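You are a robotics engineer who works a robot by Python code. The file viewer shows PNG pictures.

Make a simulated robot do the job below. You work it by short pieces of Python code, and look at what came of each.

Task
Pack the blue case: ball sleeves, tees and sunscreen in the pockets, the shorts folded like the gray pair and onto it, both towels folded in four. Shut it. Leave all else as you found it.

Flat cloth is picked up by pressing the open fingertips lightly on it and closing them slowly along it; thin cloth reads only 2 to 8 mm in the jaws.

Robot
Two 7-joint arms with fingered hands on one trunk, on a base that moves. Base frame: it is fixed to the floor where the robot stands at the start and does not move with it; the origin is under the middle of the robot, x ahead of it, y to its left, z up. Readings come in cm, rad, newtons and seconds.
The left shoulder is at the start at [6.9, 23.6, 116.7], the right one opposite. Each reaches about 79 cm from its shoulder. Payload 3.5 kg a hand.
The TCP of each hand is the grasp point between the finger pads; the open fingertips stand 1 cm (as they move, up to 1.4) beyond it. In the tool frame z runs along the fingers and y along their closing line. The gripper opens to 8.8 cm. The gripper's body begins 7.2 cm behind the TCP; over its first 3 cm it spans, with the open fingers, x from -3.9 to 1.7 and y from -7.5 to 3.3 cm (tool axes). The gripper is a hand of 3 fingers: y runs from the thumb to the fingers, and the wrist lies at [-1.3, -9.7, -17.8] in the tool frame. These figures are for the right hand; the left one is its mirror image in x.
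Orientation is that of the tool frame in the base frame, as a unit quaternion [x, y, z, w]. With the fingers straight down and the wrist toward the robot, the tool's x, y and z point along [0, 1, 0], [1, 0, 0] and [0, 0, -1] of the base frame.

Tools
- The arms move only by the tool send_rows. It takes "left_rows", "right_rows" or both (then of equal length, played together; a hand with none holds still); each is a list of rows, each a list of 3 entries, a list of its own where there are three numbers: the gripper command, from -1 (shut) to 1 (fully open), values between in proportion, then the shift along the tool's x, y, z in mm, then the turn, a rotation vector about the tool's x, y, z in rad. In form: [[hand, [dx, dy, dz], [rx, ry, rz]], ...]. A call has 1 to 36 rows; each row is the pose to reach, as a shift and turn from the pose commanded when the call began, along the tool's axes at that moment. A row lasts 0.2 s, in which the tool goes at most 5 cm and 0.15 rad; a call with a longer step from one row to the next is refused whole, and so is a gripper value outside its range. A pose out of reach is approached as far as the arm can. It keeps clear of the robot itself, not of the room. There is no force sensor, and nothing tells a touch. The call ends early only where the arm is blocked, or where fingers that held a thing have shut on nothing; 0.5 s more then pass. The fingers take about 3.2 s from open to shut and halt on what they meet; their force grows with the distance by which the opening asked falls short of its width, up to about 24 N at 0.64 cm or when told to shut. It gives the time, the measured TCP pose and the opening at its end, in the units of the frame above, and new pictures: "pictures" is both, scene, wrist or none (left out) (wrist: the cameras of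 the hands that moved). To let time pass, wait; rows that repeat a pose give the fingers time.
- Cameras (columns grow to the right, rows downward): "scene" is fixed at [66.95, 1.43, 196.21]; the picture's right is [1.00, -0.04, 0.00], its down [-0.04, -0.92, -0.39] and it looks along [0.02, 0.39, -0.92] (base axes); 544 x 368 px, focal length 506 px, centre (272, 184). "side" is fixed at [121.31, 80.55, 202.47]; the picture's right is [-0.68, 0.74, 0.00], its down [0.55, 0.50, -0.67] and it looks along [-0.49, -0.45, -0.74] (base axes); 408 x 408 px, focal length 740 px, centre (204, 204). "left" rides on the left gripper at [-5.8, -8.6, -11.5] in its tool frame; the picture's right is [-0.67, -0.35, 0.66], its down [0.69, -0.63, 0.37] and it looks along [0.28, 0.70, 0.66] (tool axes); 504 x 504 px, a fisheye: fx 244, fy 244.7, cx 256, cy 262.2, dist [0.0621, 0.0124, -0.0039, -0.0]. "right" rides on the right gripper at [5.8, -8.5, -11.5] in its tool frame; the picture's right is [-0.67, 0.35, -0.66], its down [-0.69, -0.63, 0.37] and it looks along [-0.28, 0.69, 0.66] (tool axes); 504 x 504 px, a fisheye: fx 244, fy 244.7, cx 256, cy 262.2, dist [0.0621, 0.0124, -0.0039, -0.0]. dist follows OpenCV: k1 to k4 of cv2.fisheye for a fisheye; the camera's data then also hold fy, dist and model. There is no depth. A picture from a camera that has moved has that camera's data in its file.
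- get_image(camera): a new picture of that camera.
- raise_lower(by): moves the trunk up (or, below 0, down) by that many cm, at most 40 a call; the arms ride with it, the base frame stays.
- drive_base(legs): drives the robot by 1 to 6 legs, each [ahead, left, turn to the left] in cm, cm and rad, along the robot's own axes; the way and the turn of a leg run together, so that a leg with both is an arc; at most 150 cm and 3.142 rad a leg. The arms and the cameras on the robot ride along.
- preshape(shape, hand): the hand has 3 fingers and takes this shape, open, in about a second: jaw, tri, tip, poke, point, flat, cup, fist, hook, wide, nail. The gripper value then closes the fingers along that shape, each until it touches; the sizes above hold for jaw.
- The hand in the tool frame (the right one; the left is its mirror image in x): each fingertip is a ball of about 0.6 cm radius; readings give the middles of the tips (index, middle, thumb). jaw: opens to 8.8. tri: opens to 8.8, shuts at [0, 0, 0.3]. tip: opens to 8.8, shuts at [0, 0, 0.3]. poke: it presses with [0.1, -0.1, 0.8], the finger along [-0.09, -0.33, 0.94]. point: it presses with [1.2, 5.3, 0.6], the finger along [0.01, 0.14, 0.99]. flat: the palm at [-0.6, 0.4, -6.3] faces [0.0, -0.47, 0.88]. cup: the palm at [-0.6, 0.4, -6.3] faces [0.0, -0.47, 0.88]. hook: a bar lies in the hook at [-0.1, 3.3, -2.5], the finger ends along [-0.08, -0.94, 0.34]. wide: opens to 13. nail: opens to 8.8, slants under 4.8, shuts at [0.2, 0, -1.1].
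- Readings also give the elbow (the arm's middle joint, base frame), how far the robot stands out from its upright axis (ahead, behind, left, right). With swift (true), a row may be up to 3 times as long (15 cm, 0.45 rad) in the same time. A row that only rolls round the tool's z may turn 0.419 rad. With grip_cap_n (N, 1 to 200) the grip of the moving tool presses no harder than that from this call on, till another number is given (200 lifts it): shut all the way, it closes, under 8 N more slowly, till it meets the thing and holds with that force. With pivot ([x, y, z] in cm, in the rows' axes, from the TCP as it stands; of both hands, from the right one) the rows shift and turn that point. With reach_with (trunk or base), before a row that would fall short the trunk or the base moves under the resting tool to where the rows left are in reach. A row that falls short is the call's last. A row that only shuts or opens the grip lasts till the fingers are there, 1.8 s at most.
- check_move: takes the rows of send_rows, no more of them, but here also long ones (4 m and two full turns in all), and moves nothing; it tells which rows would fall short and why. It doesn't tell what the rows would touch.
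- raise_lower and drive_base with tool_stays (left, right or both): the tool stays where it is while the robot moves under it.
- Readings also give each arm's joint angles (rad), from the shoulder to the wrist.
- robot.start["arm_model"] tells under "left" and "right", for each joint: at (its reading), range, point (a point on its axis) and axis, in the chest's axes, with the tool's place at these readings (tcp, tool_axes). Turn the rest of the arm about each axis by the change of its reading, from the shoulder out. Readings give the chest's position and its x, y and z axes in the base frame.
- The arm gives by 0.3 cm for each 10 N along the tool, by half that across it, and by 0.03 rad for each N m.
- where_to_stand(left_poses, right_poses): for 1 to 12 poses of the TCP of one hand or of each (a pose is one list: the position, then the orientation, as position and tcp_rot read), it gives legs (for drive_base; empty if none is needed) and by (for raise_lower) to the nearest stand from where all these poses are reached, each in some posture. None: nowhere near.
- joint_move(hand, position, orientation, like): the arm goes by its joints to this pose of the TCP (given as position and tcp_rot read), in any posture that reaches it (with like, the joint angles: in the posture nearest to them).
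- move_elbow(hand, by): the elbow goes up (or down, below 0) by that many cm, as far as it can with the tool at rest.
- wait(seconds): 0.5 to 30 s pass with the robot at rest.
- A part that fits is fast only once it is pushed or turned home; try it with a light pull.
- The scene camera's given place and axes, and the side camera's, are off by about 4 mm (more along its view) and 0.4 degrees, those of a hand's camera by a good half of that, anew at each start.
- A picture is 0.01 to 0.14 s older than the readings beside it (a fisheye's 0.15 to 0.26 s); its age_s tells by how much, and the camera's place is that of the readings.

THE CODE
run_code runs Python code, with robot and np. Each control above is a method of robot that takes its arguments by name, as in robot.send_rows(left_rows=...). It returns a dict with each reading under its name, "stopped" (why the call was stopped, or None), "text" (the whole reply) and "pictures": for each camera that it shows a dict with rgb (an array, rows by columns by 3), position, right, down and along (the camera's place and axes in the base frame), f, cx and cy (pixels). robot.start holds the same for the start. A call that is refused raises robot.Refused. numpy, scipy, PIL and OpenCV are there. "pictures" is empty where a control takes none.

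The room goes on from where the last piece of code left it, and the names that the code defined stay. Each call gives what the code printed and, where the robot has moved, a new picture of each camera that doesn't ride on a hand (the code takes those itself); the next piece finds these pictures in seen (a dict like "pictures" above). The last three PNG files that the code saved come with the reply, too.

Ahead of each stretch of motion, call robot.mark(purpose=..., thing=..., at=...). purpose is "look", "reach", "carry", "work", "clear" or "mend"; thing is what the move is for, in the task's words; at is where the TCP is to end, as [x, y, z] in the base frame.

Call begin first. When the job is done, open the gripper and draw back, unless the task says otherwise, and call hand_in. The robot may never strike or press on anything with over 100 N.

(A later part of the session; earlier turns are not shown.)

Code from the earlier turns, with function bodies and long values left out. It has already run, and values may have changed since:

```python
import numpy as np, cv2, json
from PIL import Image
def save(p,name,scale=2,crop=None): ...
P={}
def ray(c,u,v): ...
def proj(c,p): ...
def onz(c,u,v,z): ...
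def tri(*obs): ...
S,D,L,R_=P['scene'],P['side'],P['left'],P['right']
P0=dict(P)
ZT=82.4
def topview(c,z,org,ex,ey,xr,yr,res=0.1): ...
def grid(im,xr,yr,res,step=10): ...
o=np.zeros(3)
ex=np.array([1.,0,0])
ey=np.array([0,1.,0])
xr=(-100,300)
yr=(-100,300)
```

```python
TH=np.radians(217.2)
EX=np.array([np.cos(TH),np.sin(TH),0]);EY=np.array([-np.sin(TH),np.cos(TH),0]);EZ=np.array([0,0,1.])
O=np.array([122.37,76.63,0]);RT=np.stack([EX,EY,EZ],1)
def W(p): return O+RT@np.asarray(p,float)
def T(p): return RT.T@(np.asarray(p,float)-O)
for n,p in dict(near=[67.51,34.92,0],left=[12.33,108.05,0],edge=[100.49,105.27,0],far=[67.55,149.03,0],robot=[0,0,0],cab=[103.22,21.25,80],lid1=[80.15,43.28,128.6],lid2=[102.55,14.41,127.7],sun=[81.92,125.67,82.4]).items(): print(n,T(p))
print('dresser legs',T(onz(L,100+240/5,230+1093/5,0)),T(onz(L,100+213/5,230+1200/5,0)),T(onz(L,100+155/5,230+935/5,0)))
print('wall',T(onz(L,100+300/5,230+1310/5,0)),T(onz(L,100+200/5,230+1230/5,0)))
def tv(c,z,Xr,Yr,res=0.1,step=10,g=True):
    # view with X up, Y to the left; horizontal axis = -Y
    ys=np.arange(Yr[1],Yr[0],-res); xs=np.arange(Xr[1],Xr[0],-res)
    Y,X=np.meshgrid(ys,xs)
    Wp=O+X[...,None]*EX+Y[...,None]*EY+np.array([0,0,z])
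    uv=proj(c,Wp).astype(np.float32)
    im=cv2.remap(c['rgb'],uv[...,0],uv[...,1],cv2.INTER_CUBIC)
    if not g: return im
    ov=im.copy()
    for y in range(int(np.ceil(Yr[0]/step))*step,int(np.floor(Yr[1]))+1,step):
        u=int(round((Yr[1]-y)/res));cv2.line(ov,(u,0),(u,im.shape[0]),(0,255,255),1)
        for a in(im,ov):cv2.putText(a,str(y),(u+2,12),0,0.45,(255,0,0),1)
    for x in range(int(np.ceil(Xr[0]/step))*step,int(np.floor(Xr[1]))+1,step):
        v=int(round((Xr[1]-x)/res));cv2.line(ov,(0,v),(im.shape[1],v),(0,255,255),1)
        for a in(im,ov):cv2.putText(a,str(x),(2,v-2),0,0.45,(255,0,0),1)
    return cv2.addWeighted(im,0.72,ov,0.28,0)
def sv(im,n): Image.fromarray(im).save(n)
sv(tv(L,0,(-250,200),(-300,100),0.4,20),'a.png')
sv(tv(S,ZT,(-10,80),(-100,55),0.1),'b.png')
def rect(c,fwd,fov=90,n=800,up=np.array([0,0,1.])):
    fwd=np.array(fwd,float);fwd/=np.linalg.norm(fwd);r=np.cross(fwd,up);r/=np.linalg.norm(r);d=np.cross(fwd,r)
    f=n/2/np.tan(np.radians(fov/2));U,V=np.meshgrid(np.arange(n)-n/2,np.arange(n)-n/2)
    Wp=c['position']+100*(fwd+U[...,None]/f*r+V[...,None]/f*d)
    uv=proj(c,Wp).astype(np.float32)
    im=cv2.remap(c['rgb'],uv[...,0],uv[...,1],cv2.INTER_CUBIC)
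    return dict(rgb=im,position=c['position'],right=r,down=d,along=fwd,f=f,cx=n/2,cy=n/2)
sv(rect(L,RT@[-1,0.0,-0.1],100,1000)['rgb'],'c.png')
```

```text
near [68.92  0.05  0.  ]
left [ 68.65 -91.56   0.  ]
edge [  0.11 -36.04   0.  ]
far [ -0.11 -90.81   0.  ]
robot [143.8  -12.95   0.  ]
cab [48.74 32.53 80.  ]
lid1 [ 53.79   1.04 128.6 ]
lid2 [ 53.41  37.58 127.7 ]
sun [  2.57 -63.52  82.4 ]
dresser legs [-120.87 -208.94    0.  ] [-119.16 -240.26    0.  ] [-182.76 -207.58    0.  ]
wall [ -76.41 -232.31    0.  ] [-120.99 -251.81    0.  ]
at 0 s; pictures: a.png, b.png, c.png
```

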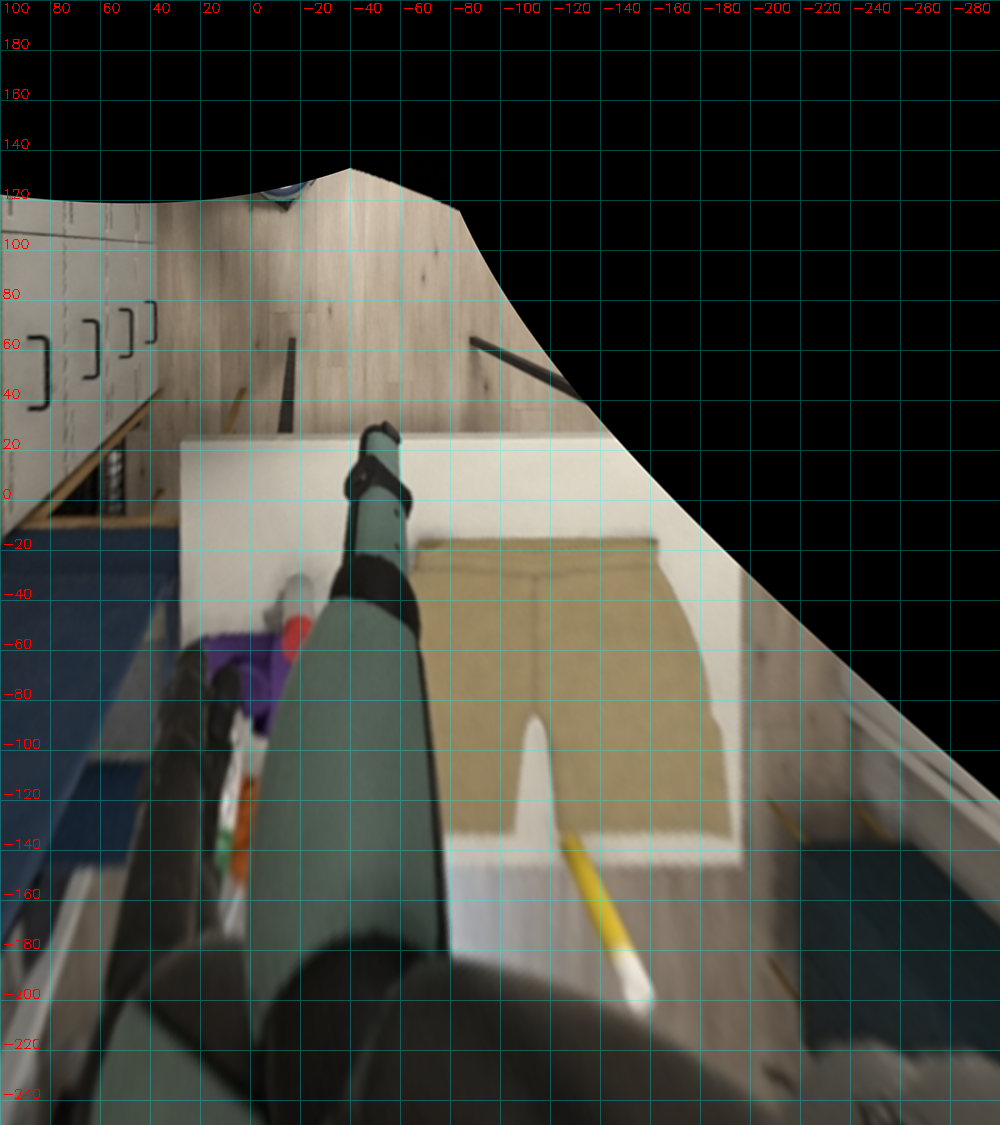

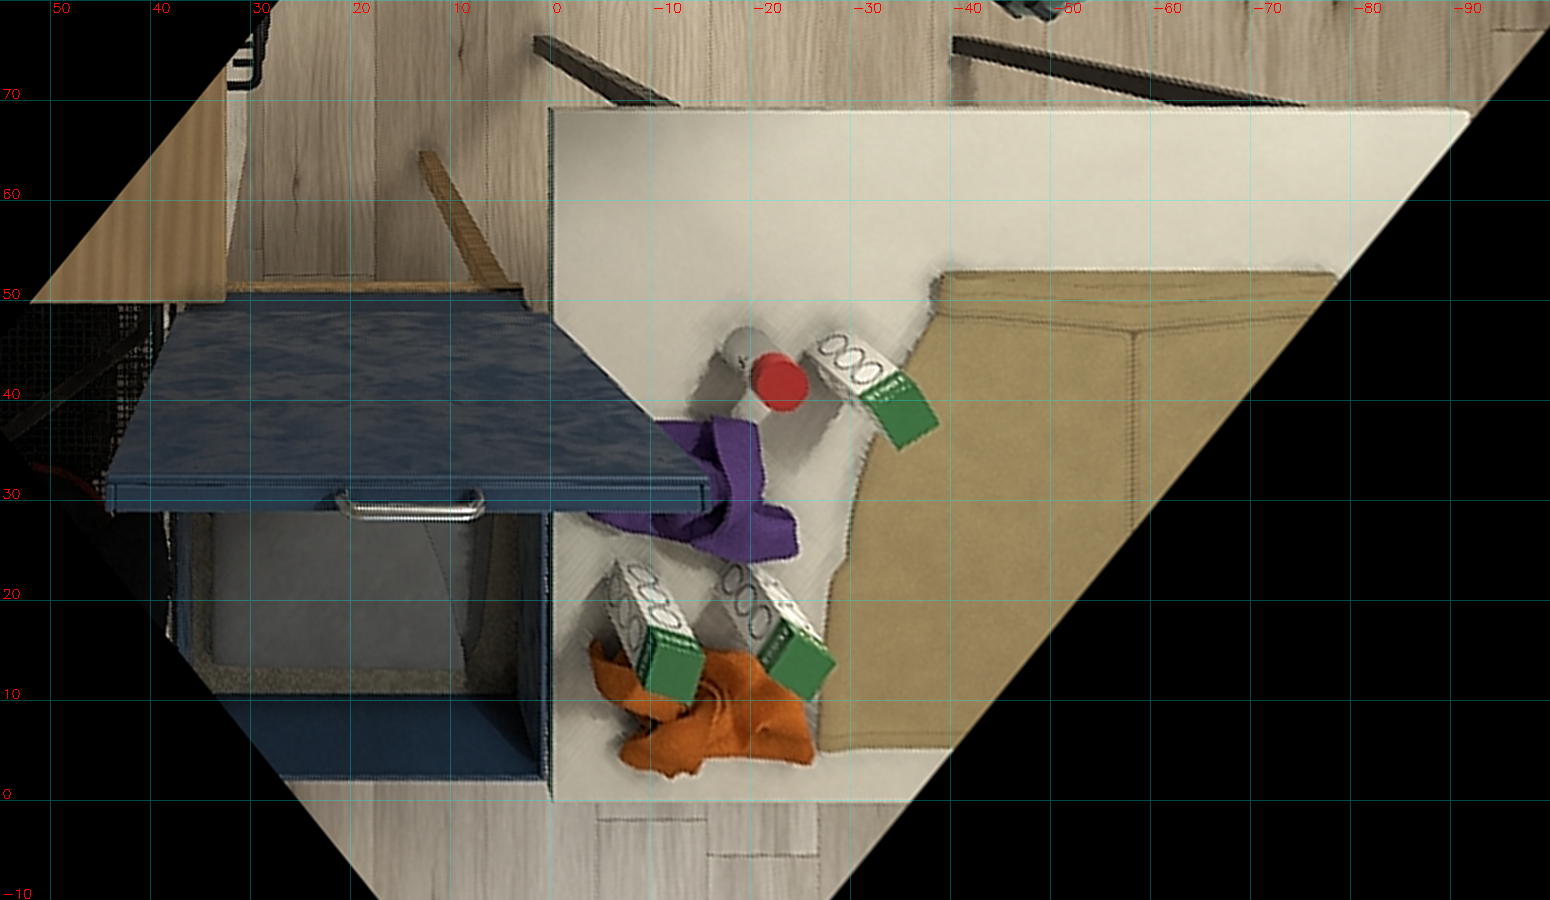

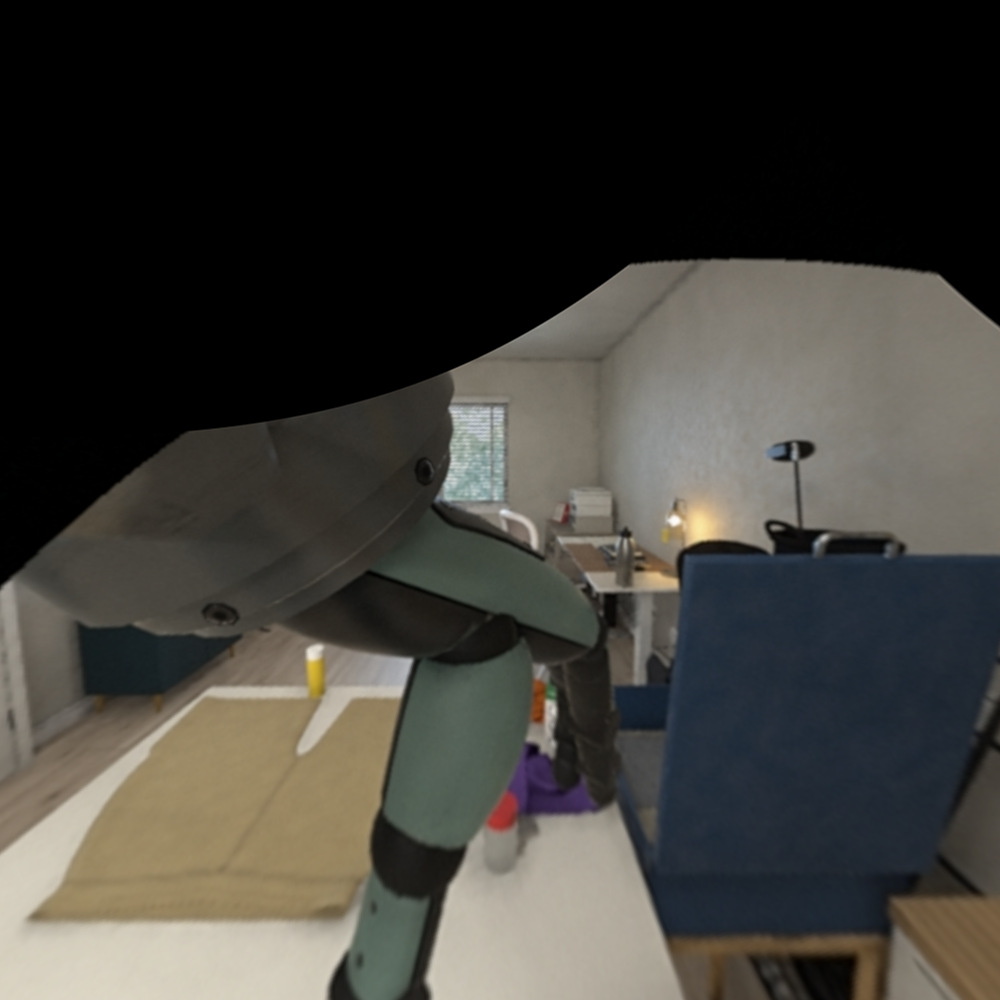

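```python
a=tv(S,0,(-150,300),(-260,100),0.4,20); b=tv(D,0,(-150,300),(-260,100),0.4,20)
sv(np.hstack([a,b]),'a.png')
```

```text
at 0 s; pictures: a.png
```

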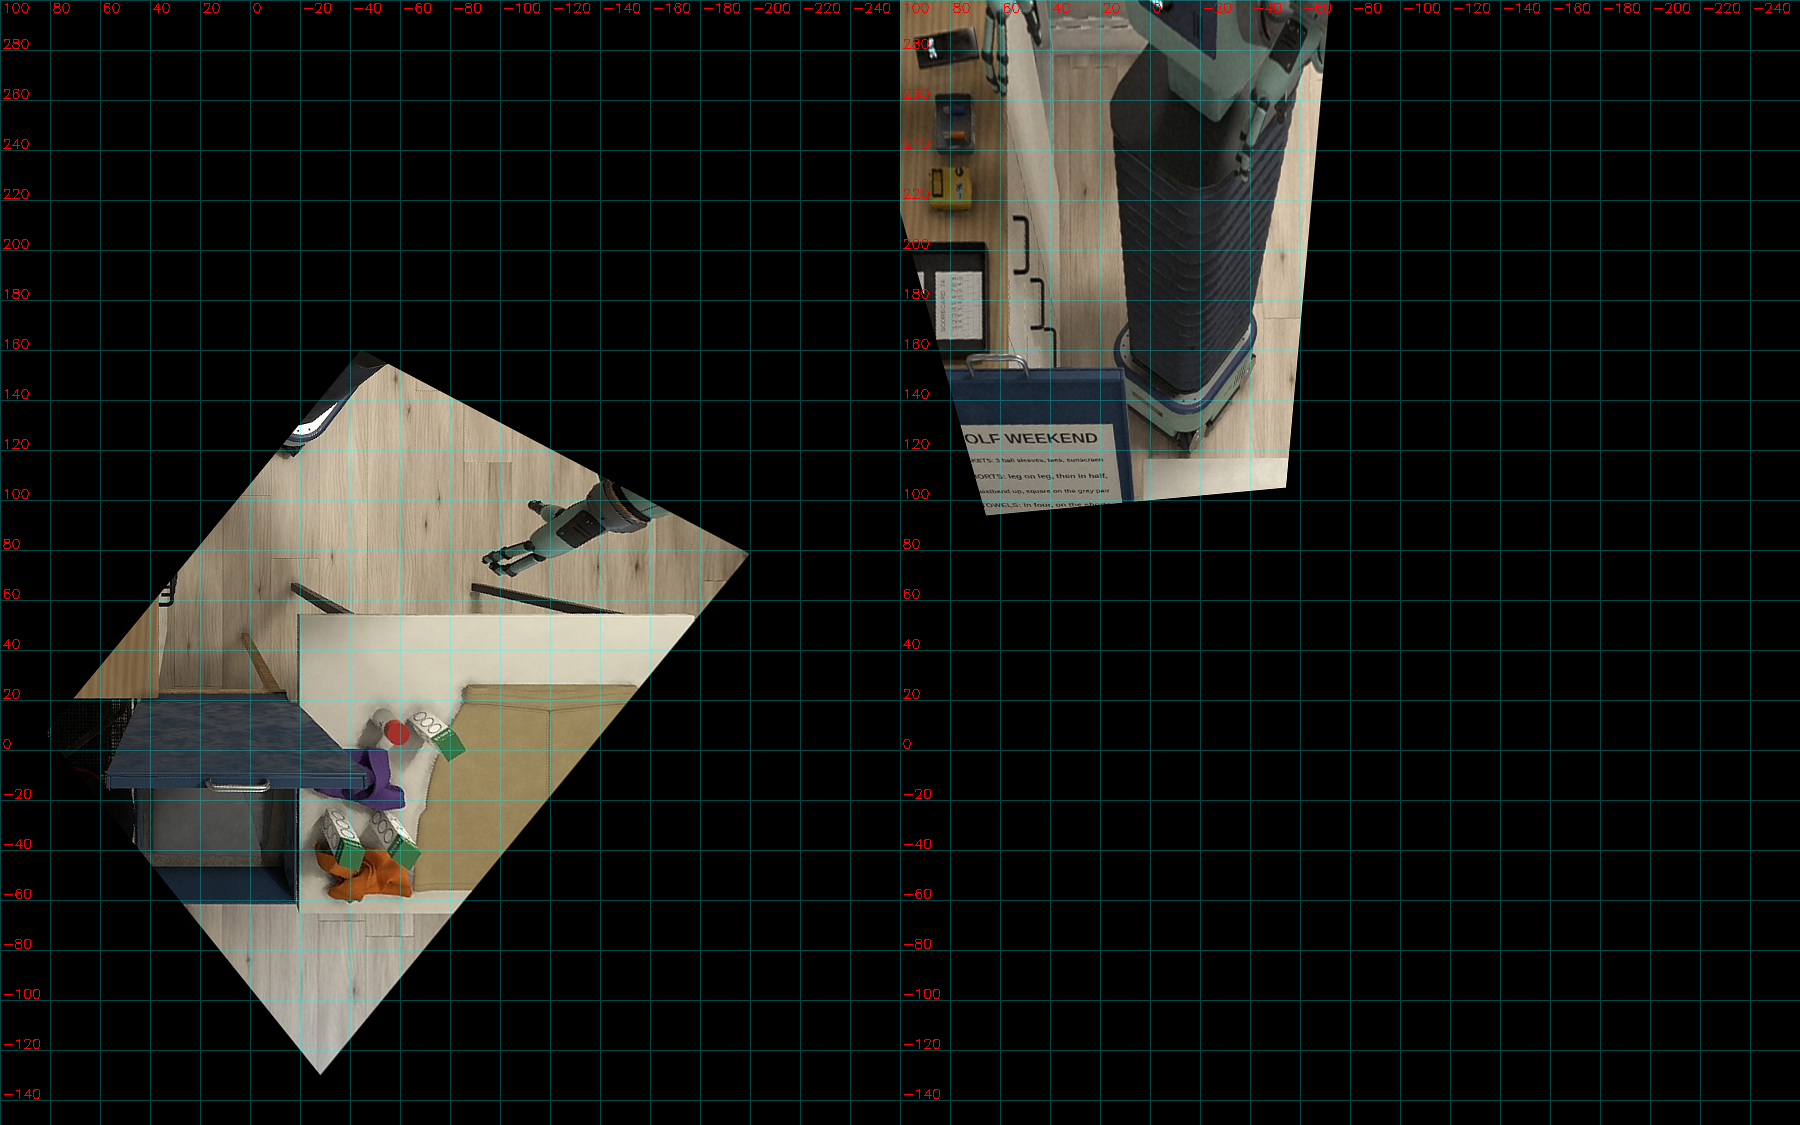

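```python
import time
ST=dict(robot.start)
def upd(r):
    global ST
    for k,v in r.items():
        if k not in('pictures',): ST[k]=v
    if r.get('stopped'): print('STOPPED:',r['stopped'])
    return r
def baseT():
    x,y,h=ST['robot x, y, heading']; p=T([x,y,0]); return np.array([p[0],p[1],(h-TH+np.pi)%(2*np.pi)-np.pi])
def leg(a,b):
    th=(b[2]-a[2]+np.pi)%(2*np.pi)-np.pi
    c,s=np.cos(a[2]),np.sin(a[2]); d=np.array([[c,s],[-s,c]])@(np.array(b[:2])-a[:2])
    if abs(th)>1e-4:
        V=np.array([[np.sin(th),-(1-np.cos(th))],[1-np.cos(th),np.sin(th)]])/th
        d=np.linalg.solve(V,d)
    return [float(d[0]),float(d[1]),float(th)]
def drive(*pts,**kw):
    a=baseT();legs=[]
    for p in pts:
        b=np.array([p[0],p[1],np.radians(p[2])]);legs.append(leg(a,b));a=b
    r=upd(robot.drive_base(legs=legs,**kw)); b=baseT(); print('base',b[:2],np.degrees(b[2]).round(1)); return r
def pic(c):
    r=robot.get_image(camera=c); return r['pictures'][c]
def mark(purpose,thing,at): robot.mark(purpose=purpose,thing=thing,at=[float(x) for x in W(at)])
mark('reach','ball sleeves',[12,-10,120])
r=drive((116,-85,175))
print(r['text'])
L=pic('left');R_=pic('right')
save(L,'a.png',2);save(R_,'b.png',2)
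sv(np.hstack([tv(L,0,(-200,250),(-300,60),0.4,20),tv(R_,0,(-200,250),(-300,60),0.4,20)]),'c.png')
```

```text
base [115.15 -86.84] 175.2
t: 4.5
left_position: [-8.02, 130.41, 127.3]
left_tcp_rot: [0.48, 0.877, -0.002, -0.001]
left_width: 8.76
left_shape: jaw
left_fingertips: [[-0.48, 4.94, 0.22], [0.84, 5.05, 0.28], [0.03, -4.99, 0.13]]
left_joint angles: [1.314, 1.765, -0.34, 1.822, 2.452, -2.108, 1.26]
left_elbow: [-38.79, 126.6, 126.4]
right_position: [19.97, 96.99, 120.4]
right_tcp_rot: [0.482, 0.876, -0.002, -0.002]
right_width: 8.78
right_shape: jaw
right_fingertips: [[0.46, 4.95, 0.18], [-0.96, 5.09, 0.37], [0.01, -4.99, 0.14]]
right_joint angles: [2.21, 0.953, -1.374, 1.862, -2.152, 1.82, -2.306]
right_elbow: [21.0, 63.4, 135.4]
trunk travel left (down, up): [-23.6, 21.8]
robot x, y, heading: [-21.85, 76.18, 0.566]
stands out: [53.0, 26.0, 58.0, 40.0]
chest position: [-20.92, 76.7, 115.97]
chest axes: [[0.8362, 0.533, -0.1294], [-0.5375, 0.8433, 0.0001], [0.1092, 0.0695, 0.9916]]
at 4 s; pictures: scene, side, a.png, b.png, c.png
```

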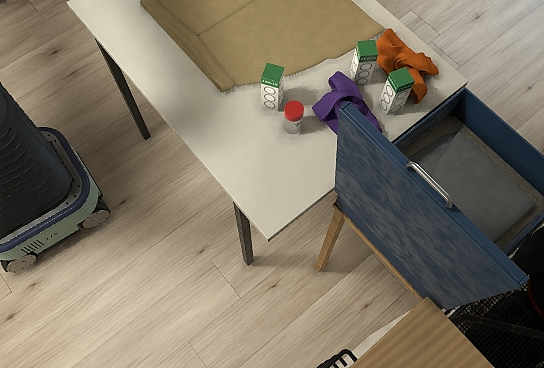

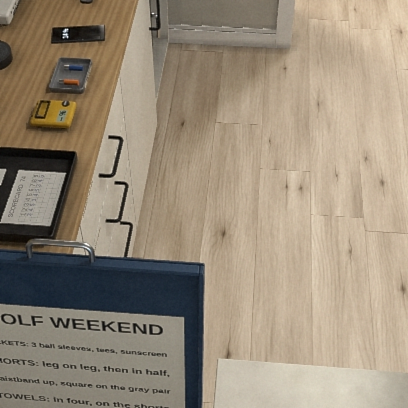

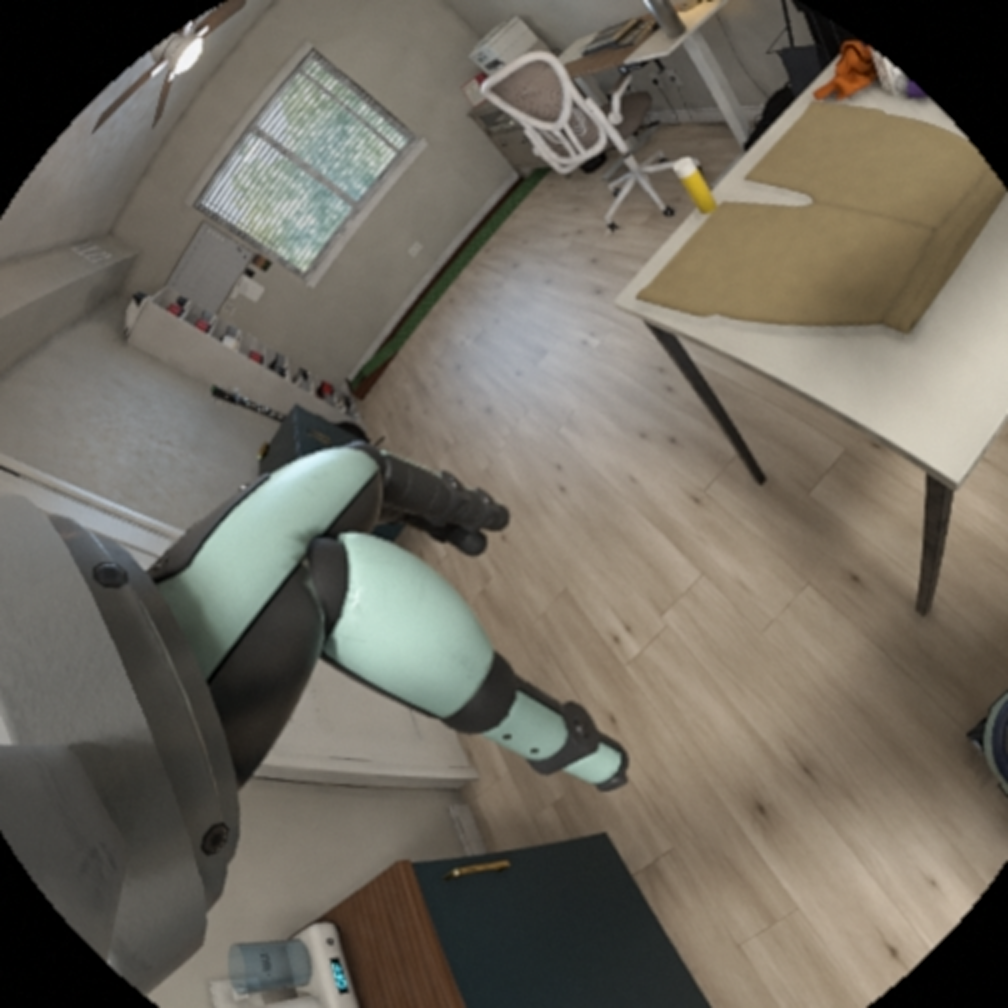

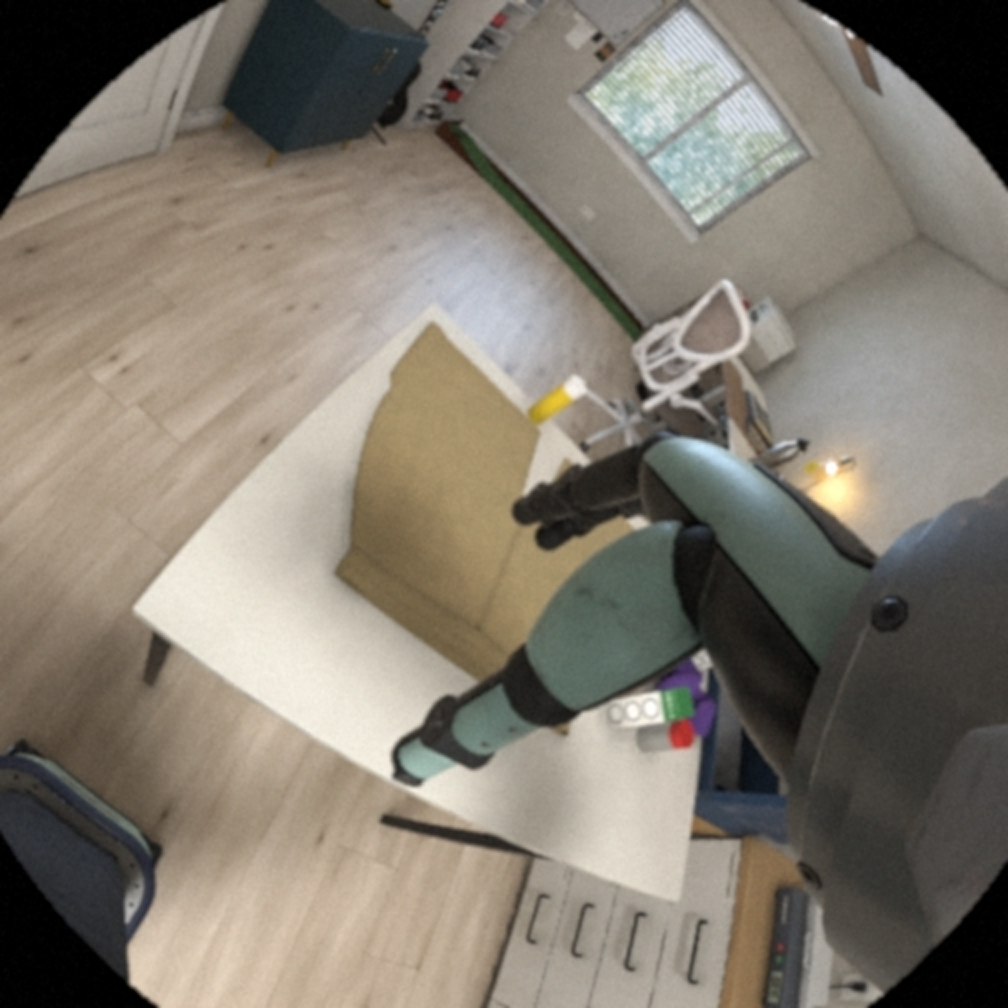

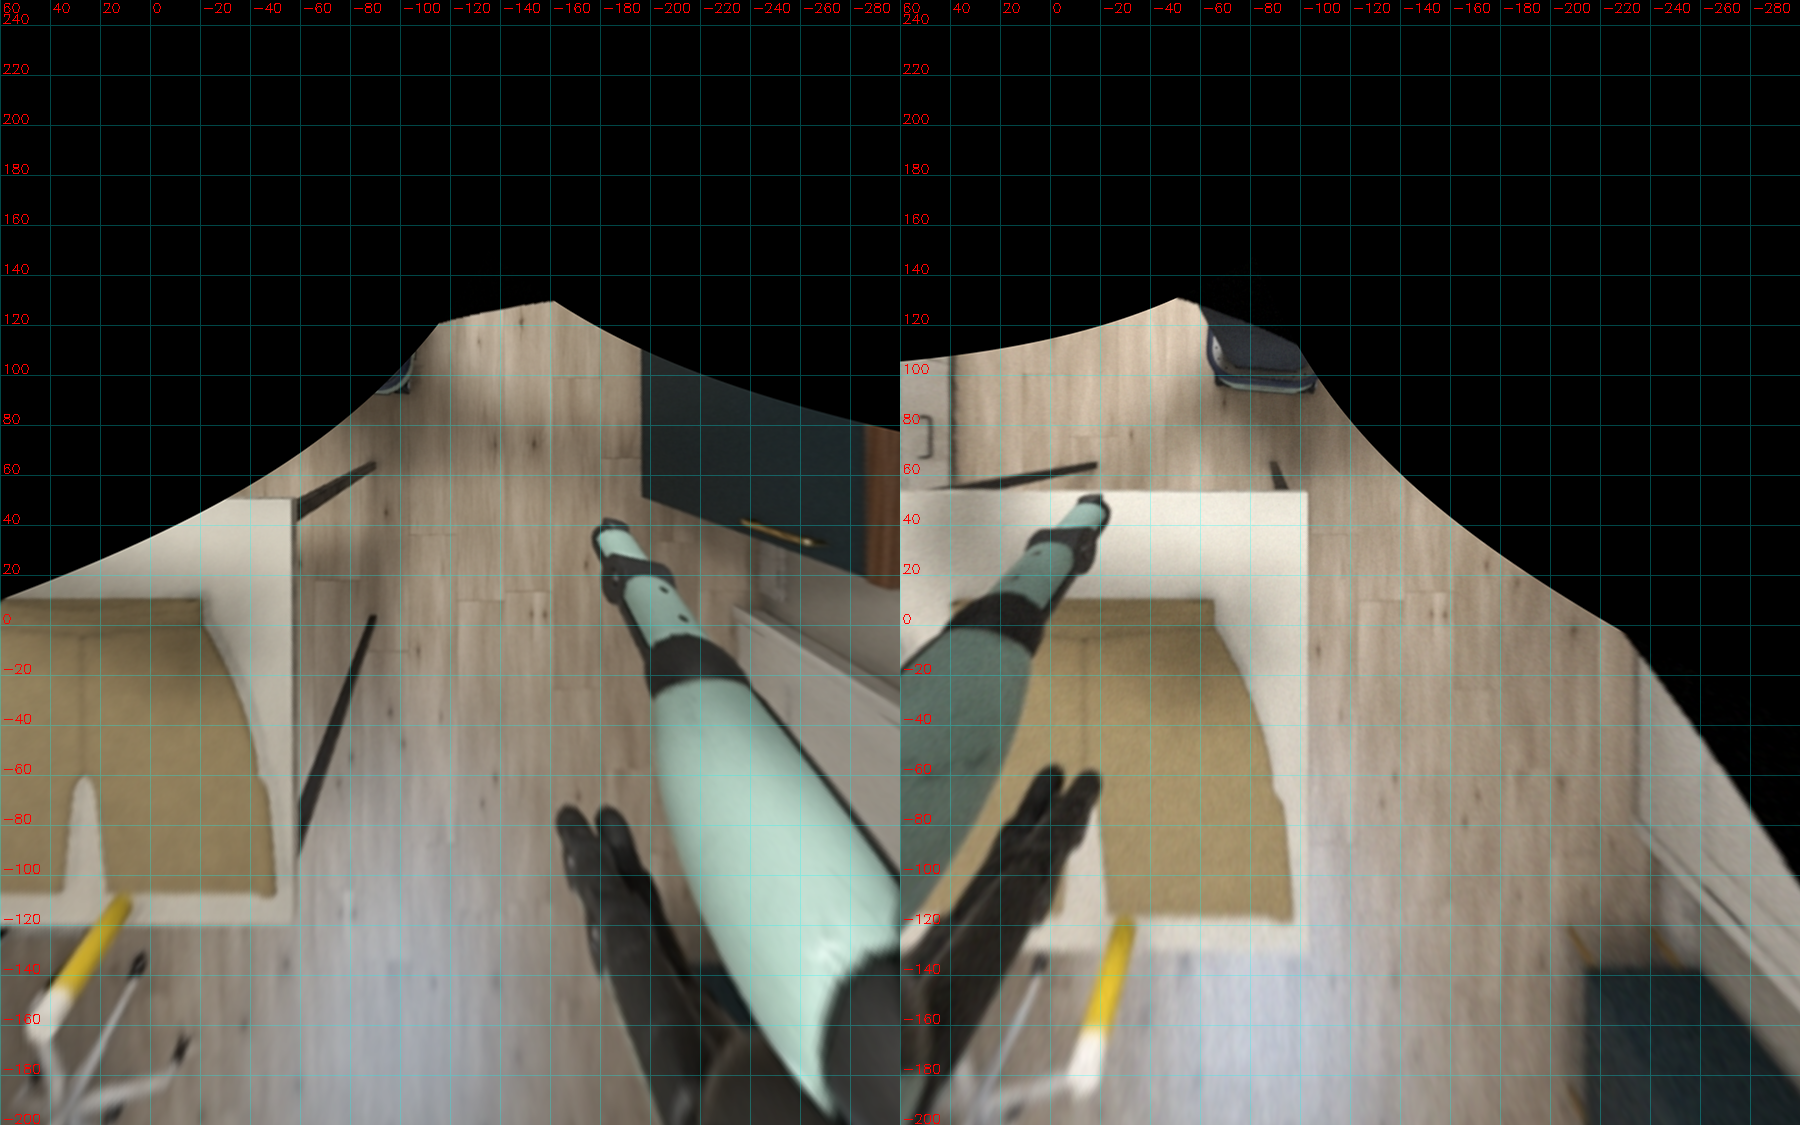

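```python
P1=dict(left=L,right=R_)
L0,R0=P0['left'],P0['right']
p,e=tri((L0,292/2,183/2),(R0,638/2,24/2));print('club',T(p),e)
p,e=tri((L0,563/2,160/2),(R0,607/2,286/2));print('rack',T(p),e)
p,e=tri((L0,100+195/5,230+740/5),(L,686/2,166/2),(R_,577/2,386/2));print('sun top',T(p),e)
p,e=tri((L,706/2,205/2),(R_,537/2,414/2));print('sun bot',T(p),e)
p,e=tri((L,955/2,482/2),(R_,135/2,608/2),(S,202/3,6/3));print('table corner',T(p),e)
p,e=tri((L,616/2,301/2),(R_,435/2,305/2));print('table corner',T(p),e)
sv(np.hstack([tv(L,ZT,(-10,80),(-100,0),0.12),tv(R_,ZT,(-10,80),(-100,0),0.12)]),'a.png')
sv(rect(L,RT@[-1,1.3,-0.4],60,900)['rgb'],'b.png')
```

```text
club [-26.01  65.65 140.85] [0.48, 0.48]
rack [29.04 81.24 98.34] [0.04, 0.04]
sun top [  2.04 -63.81  92.78] [0.15, 0.35, 0.33]
sun bot [ -0.33 -62.99  81.33] [0.06, 0.06]
table corner [ 68.13 -91.64  82.1 ] [0.43, 0.44, 0.51]
table corner [ -2.34 -91.12  81.05] [0.2, 0.2]
at 4 s; pictures: a.png, b.png
```

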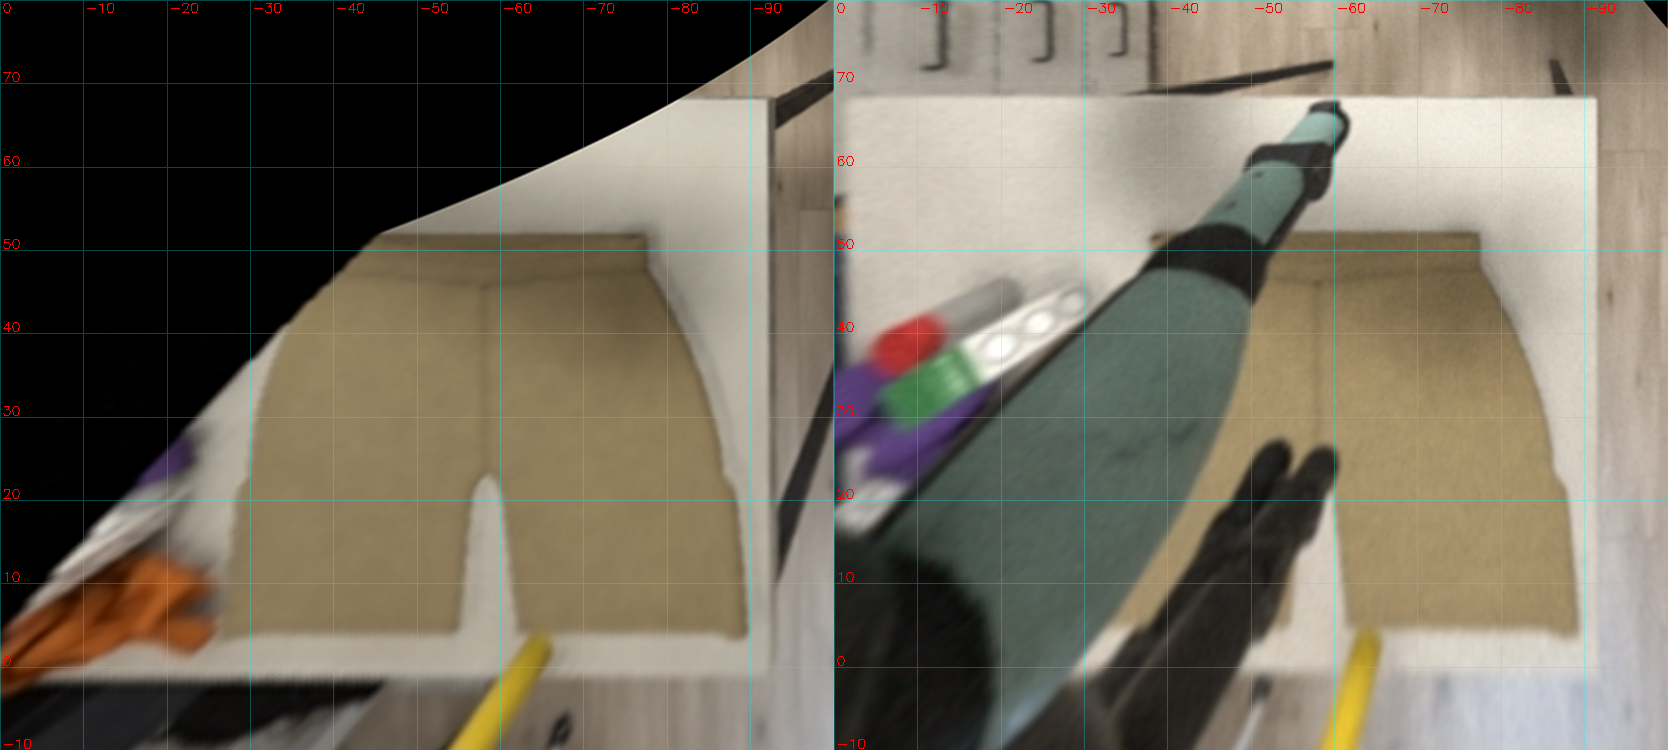

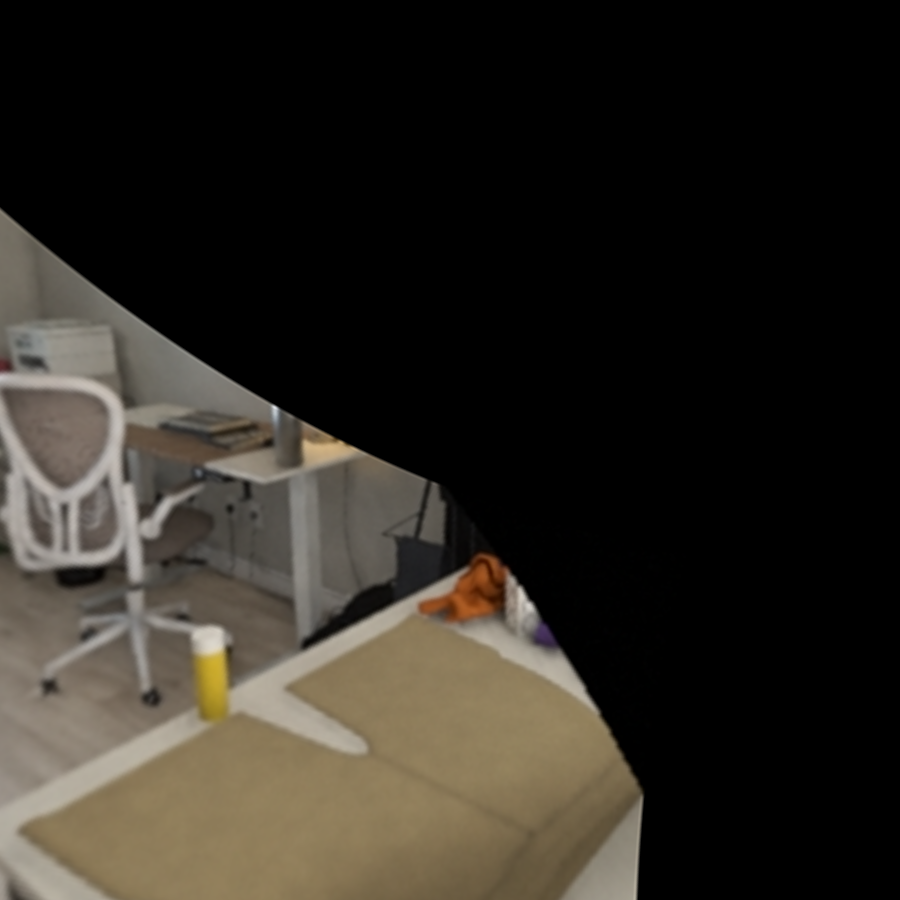

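```python
mark('reach','ball sleeves',[0,-5,127])
r=drive((92,-134,145),(35,-140,92),(-28,-130,45),(-48,-85,10),(-44,-42,0))
print(r['text'])
L=pic('left');R_=pic('right');P2=dict(left=L,right=R_)
save(L,'a.png',2);save(R_,'b.png',2)
```

```text
base [-44.96 -49.  ] 1.1
t: 19.1
left_position: [120.64, 87.17, 127.25]
left_tcp_rot: [0.901, -0.434, 0.0, -0.001]
left_width: 8.76
left_shape: jaw
left_fingertips: [[-0.48, 4.94, 0.22], [0.84, 5.05, 0.28], [0.03, -4.99, 0.13]]
left_joint angles: [1.314, 1.766, -0.339, 1.82, 2.452, -2.108, 1.26]
left_elbow: [150.7, 94.3, 126.4]
right_position: [89.39, 117.57, 120.42]
right_tcp_rot: [0.9, -0.436, 0.0, -0.002]
right_width: 8.78
right_shape: jaw
right_fingertips: [[0.46, 4.95, 0.18], [-0.96, 5.09, 0.37], [0.01, -4.99, 0.14]]
right_joint angles: [2.21, 0.953, -1.374, 1.862, -2.154, 1.82, -2.306]
right_elbow: [84.8, 151.1, 135.5]
trunk travel left (down, up): [-23.6, 21.8]
robot x, y, heading: [128.56, 142.84, -2.473]
stands out: [53.0, 26.0, 58.0, 39.0]
chest position: [127.95, 141.93, 115.97]
chest axes: [[-0.7776, -0.6153, -0.1294], [0.6207, -0.7841, -0.0017], [-0.1004, -0.0817, 0.9916]]
cut short: leg 2
at 19 s; pictures: scene, side, a.png, b.png
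```

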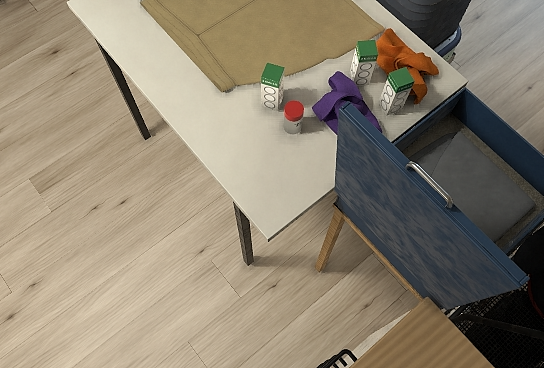

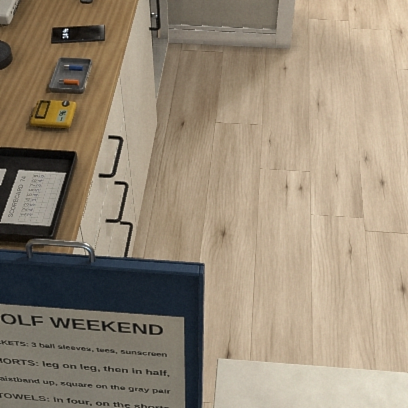

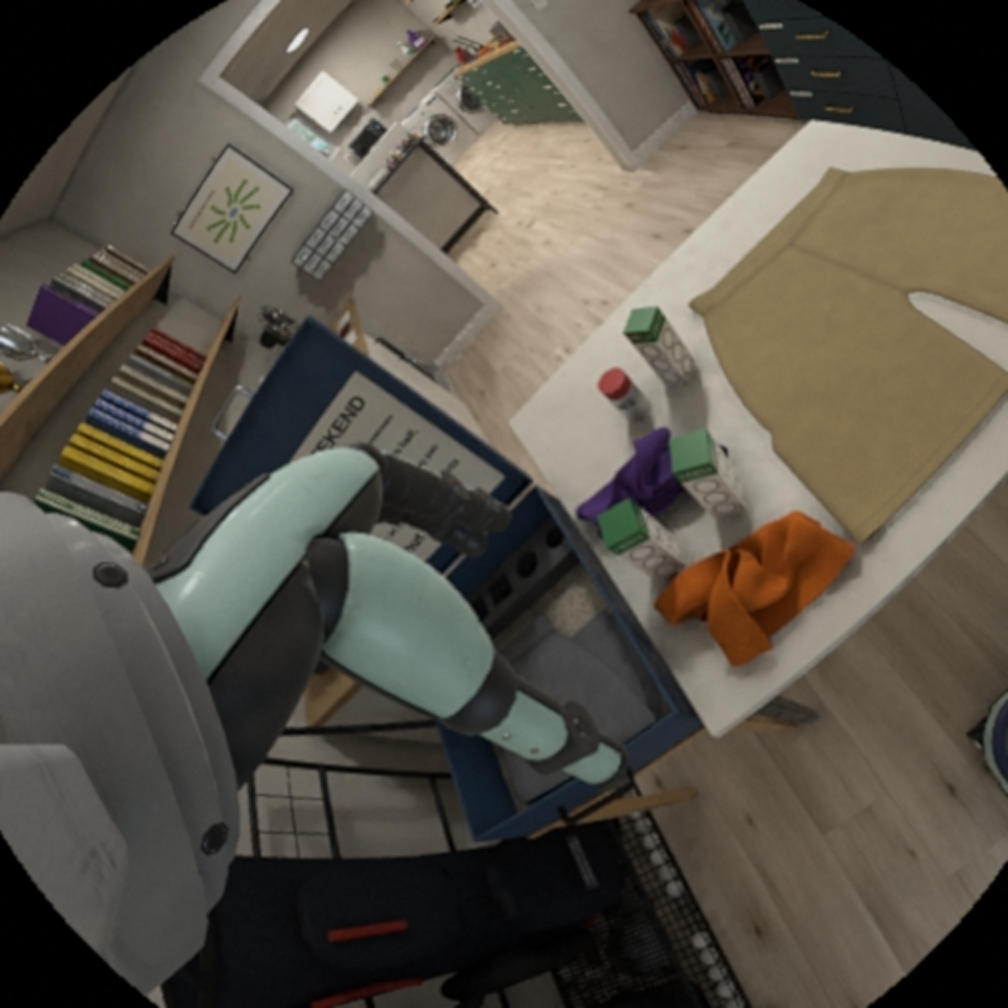

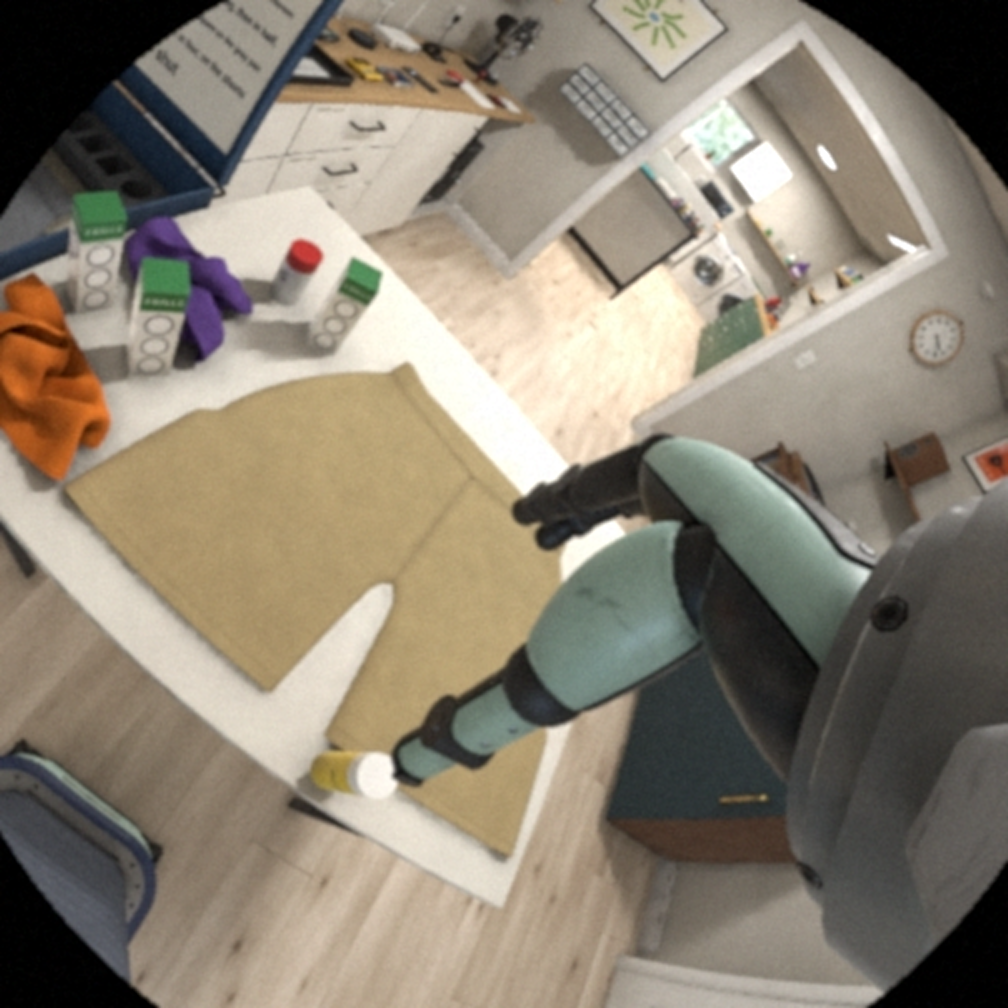

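```python
S2=seen['scene']
d=np.abs(cv2.GaussianBlur(S2['rgb'],(3,3),0).astype(int)-cv2.GaussianBlur(P0['scene']['rgb'],(3,3),0)).max(2)
sv(cv2.resize(np.clip(d*4,0,255).astype(np.uint8),None,fx=2,fy=2),'a.png')
a=rect(L,W([28,15,72])-L['position'],55,900);b=rect(R_,W([42,15,88])-R_['position'],40,900)
sv(np.hstack([a['rgb'],b['rgb']]),'b.png')
sv(rect(L,W([-10,50,60])-L['position'],90,900)['rgb'],'c.png')
print(r['stopped'], {k:r[k] for k in r if 'cut' in k})
```

```text
None {'cut short': 'leg 2'}
at 19 s; pictures: a.png, b.png, c.png
```

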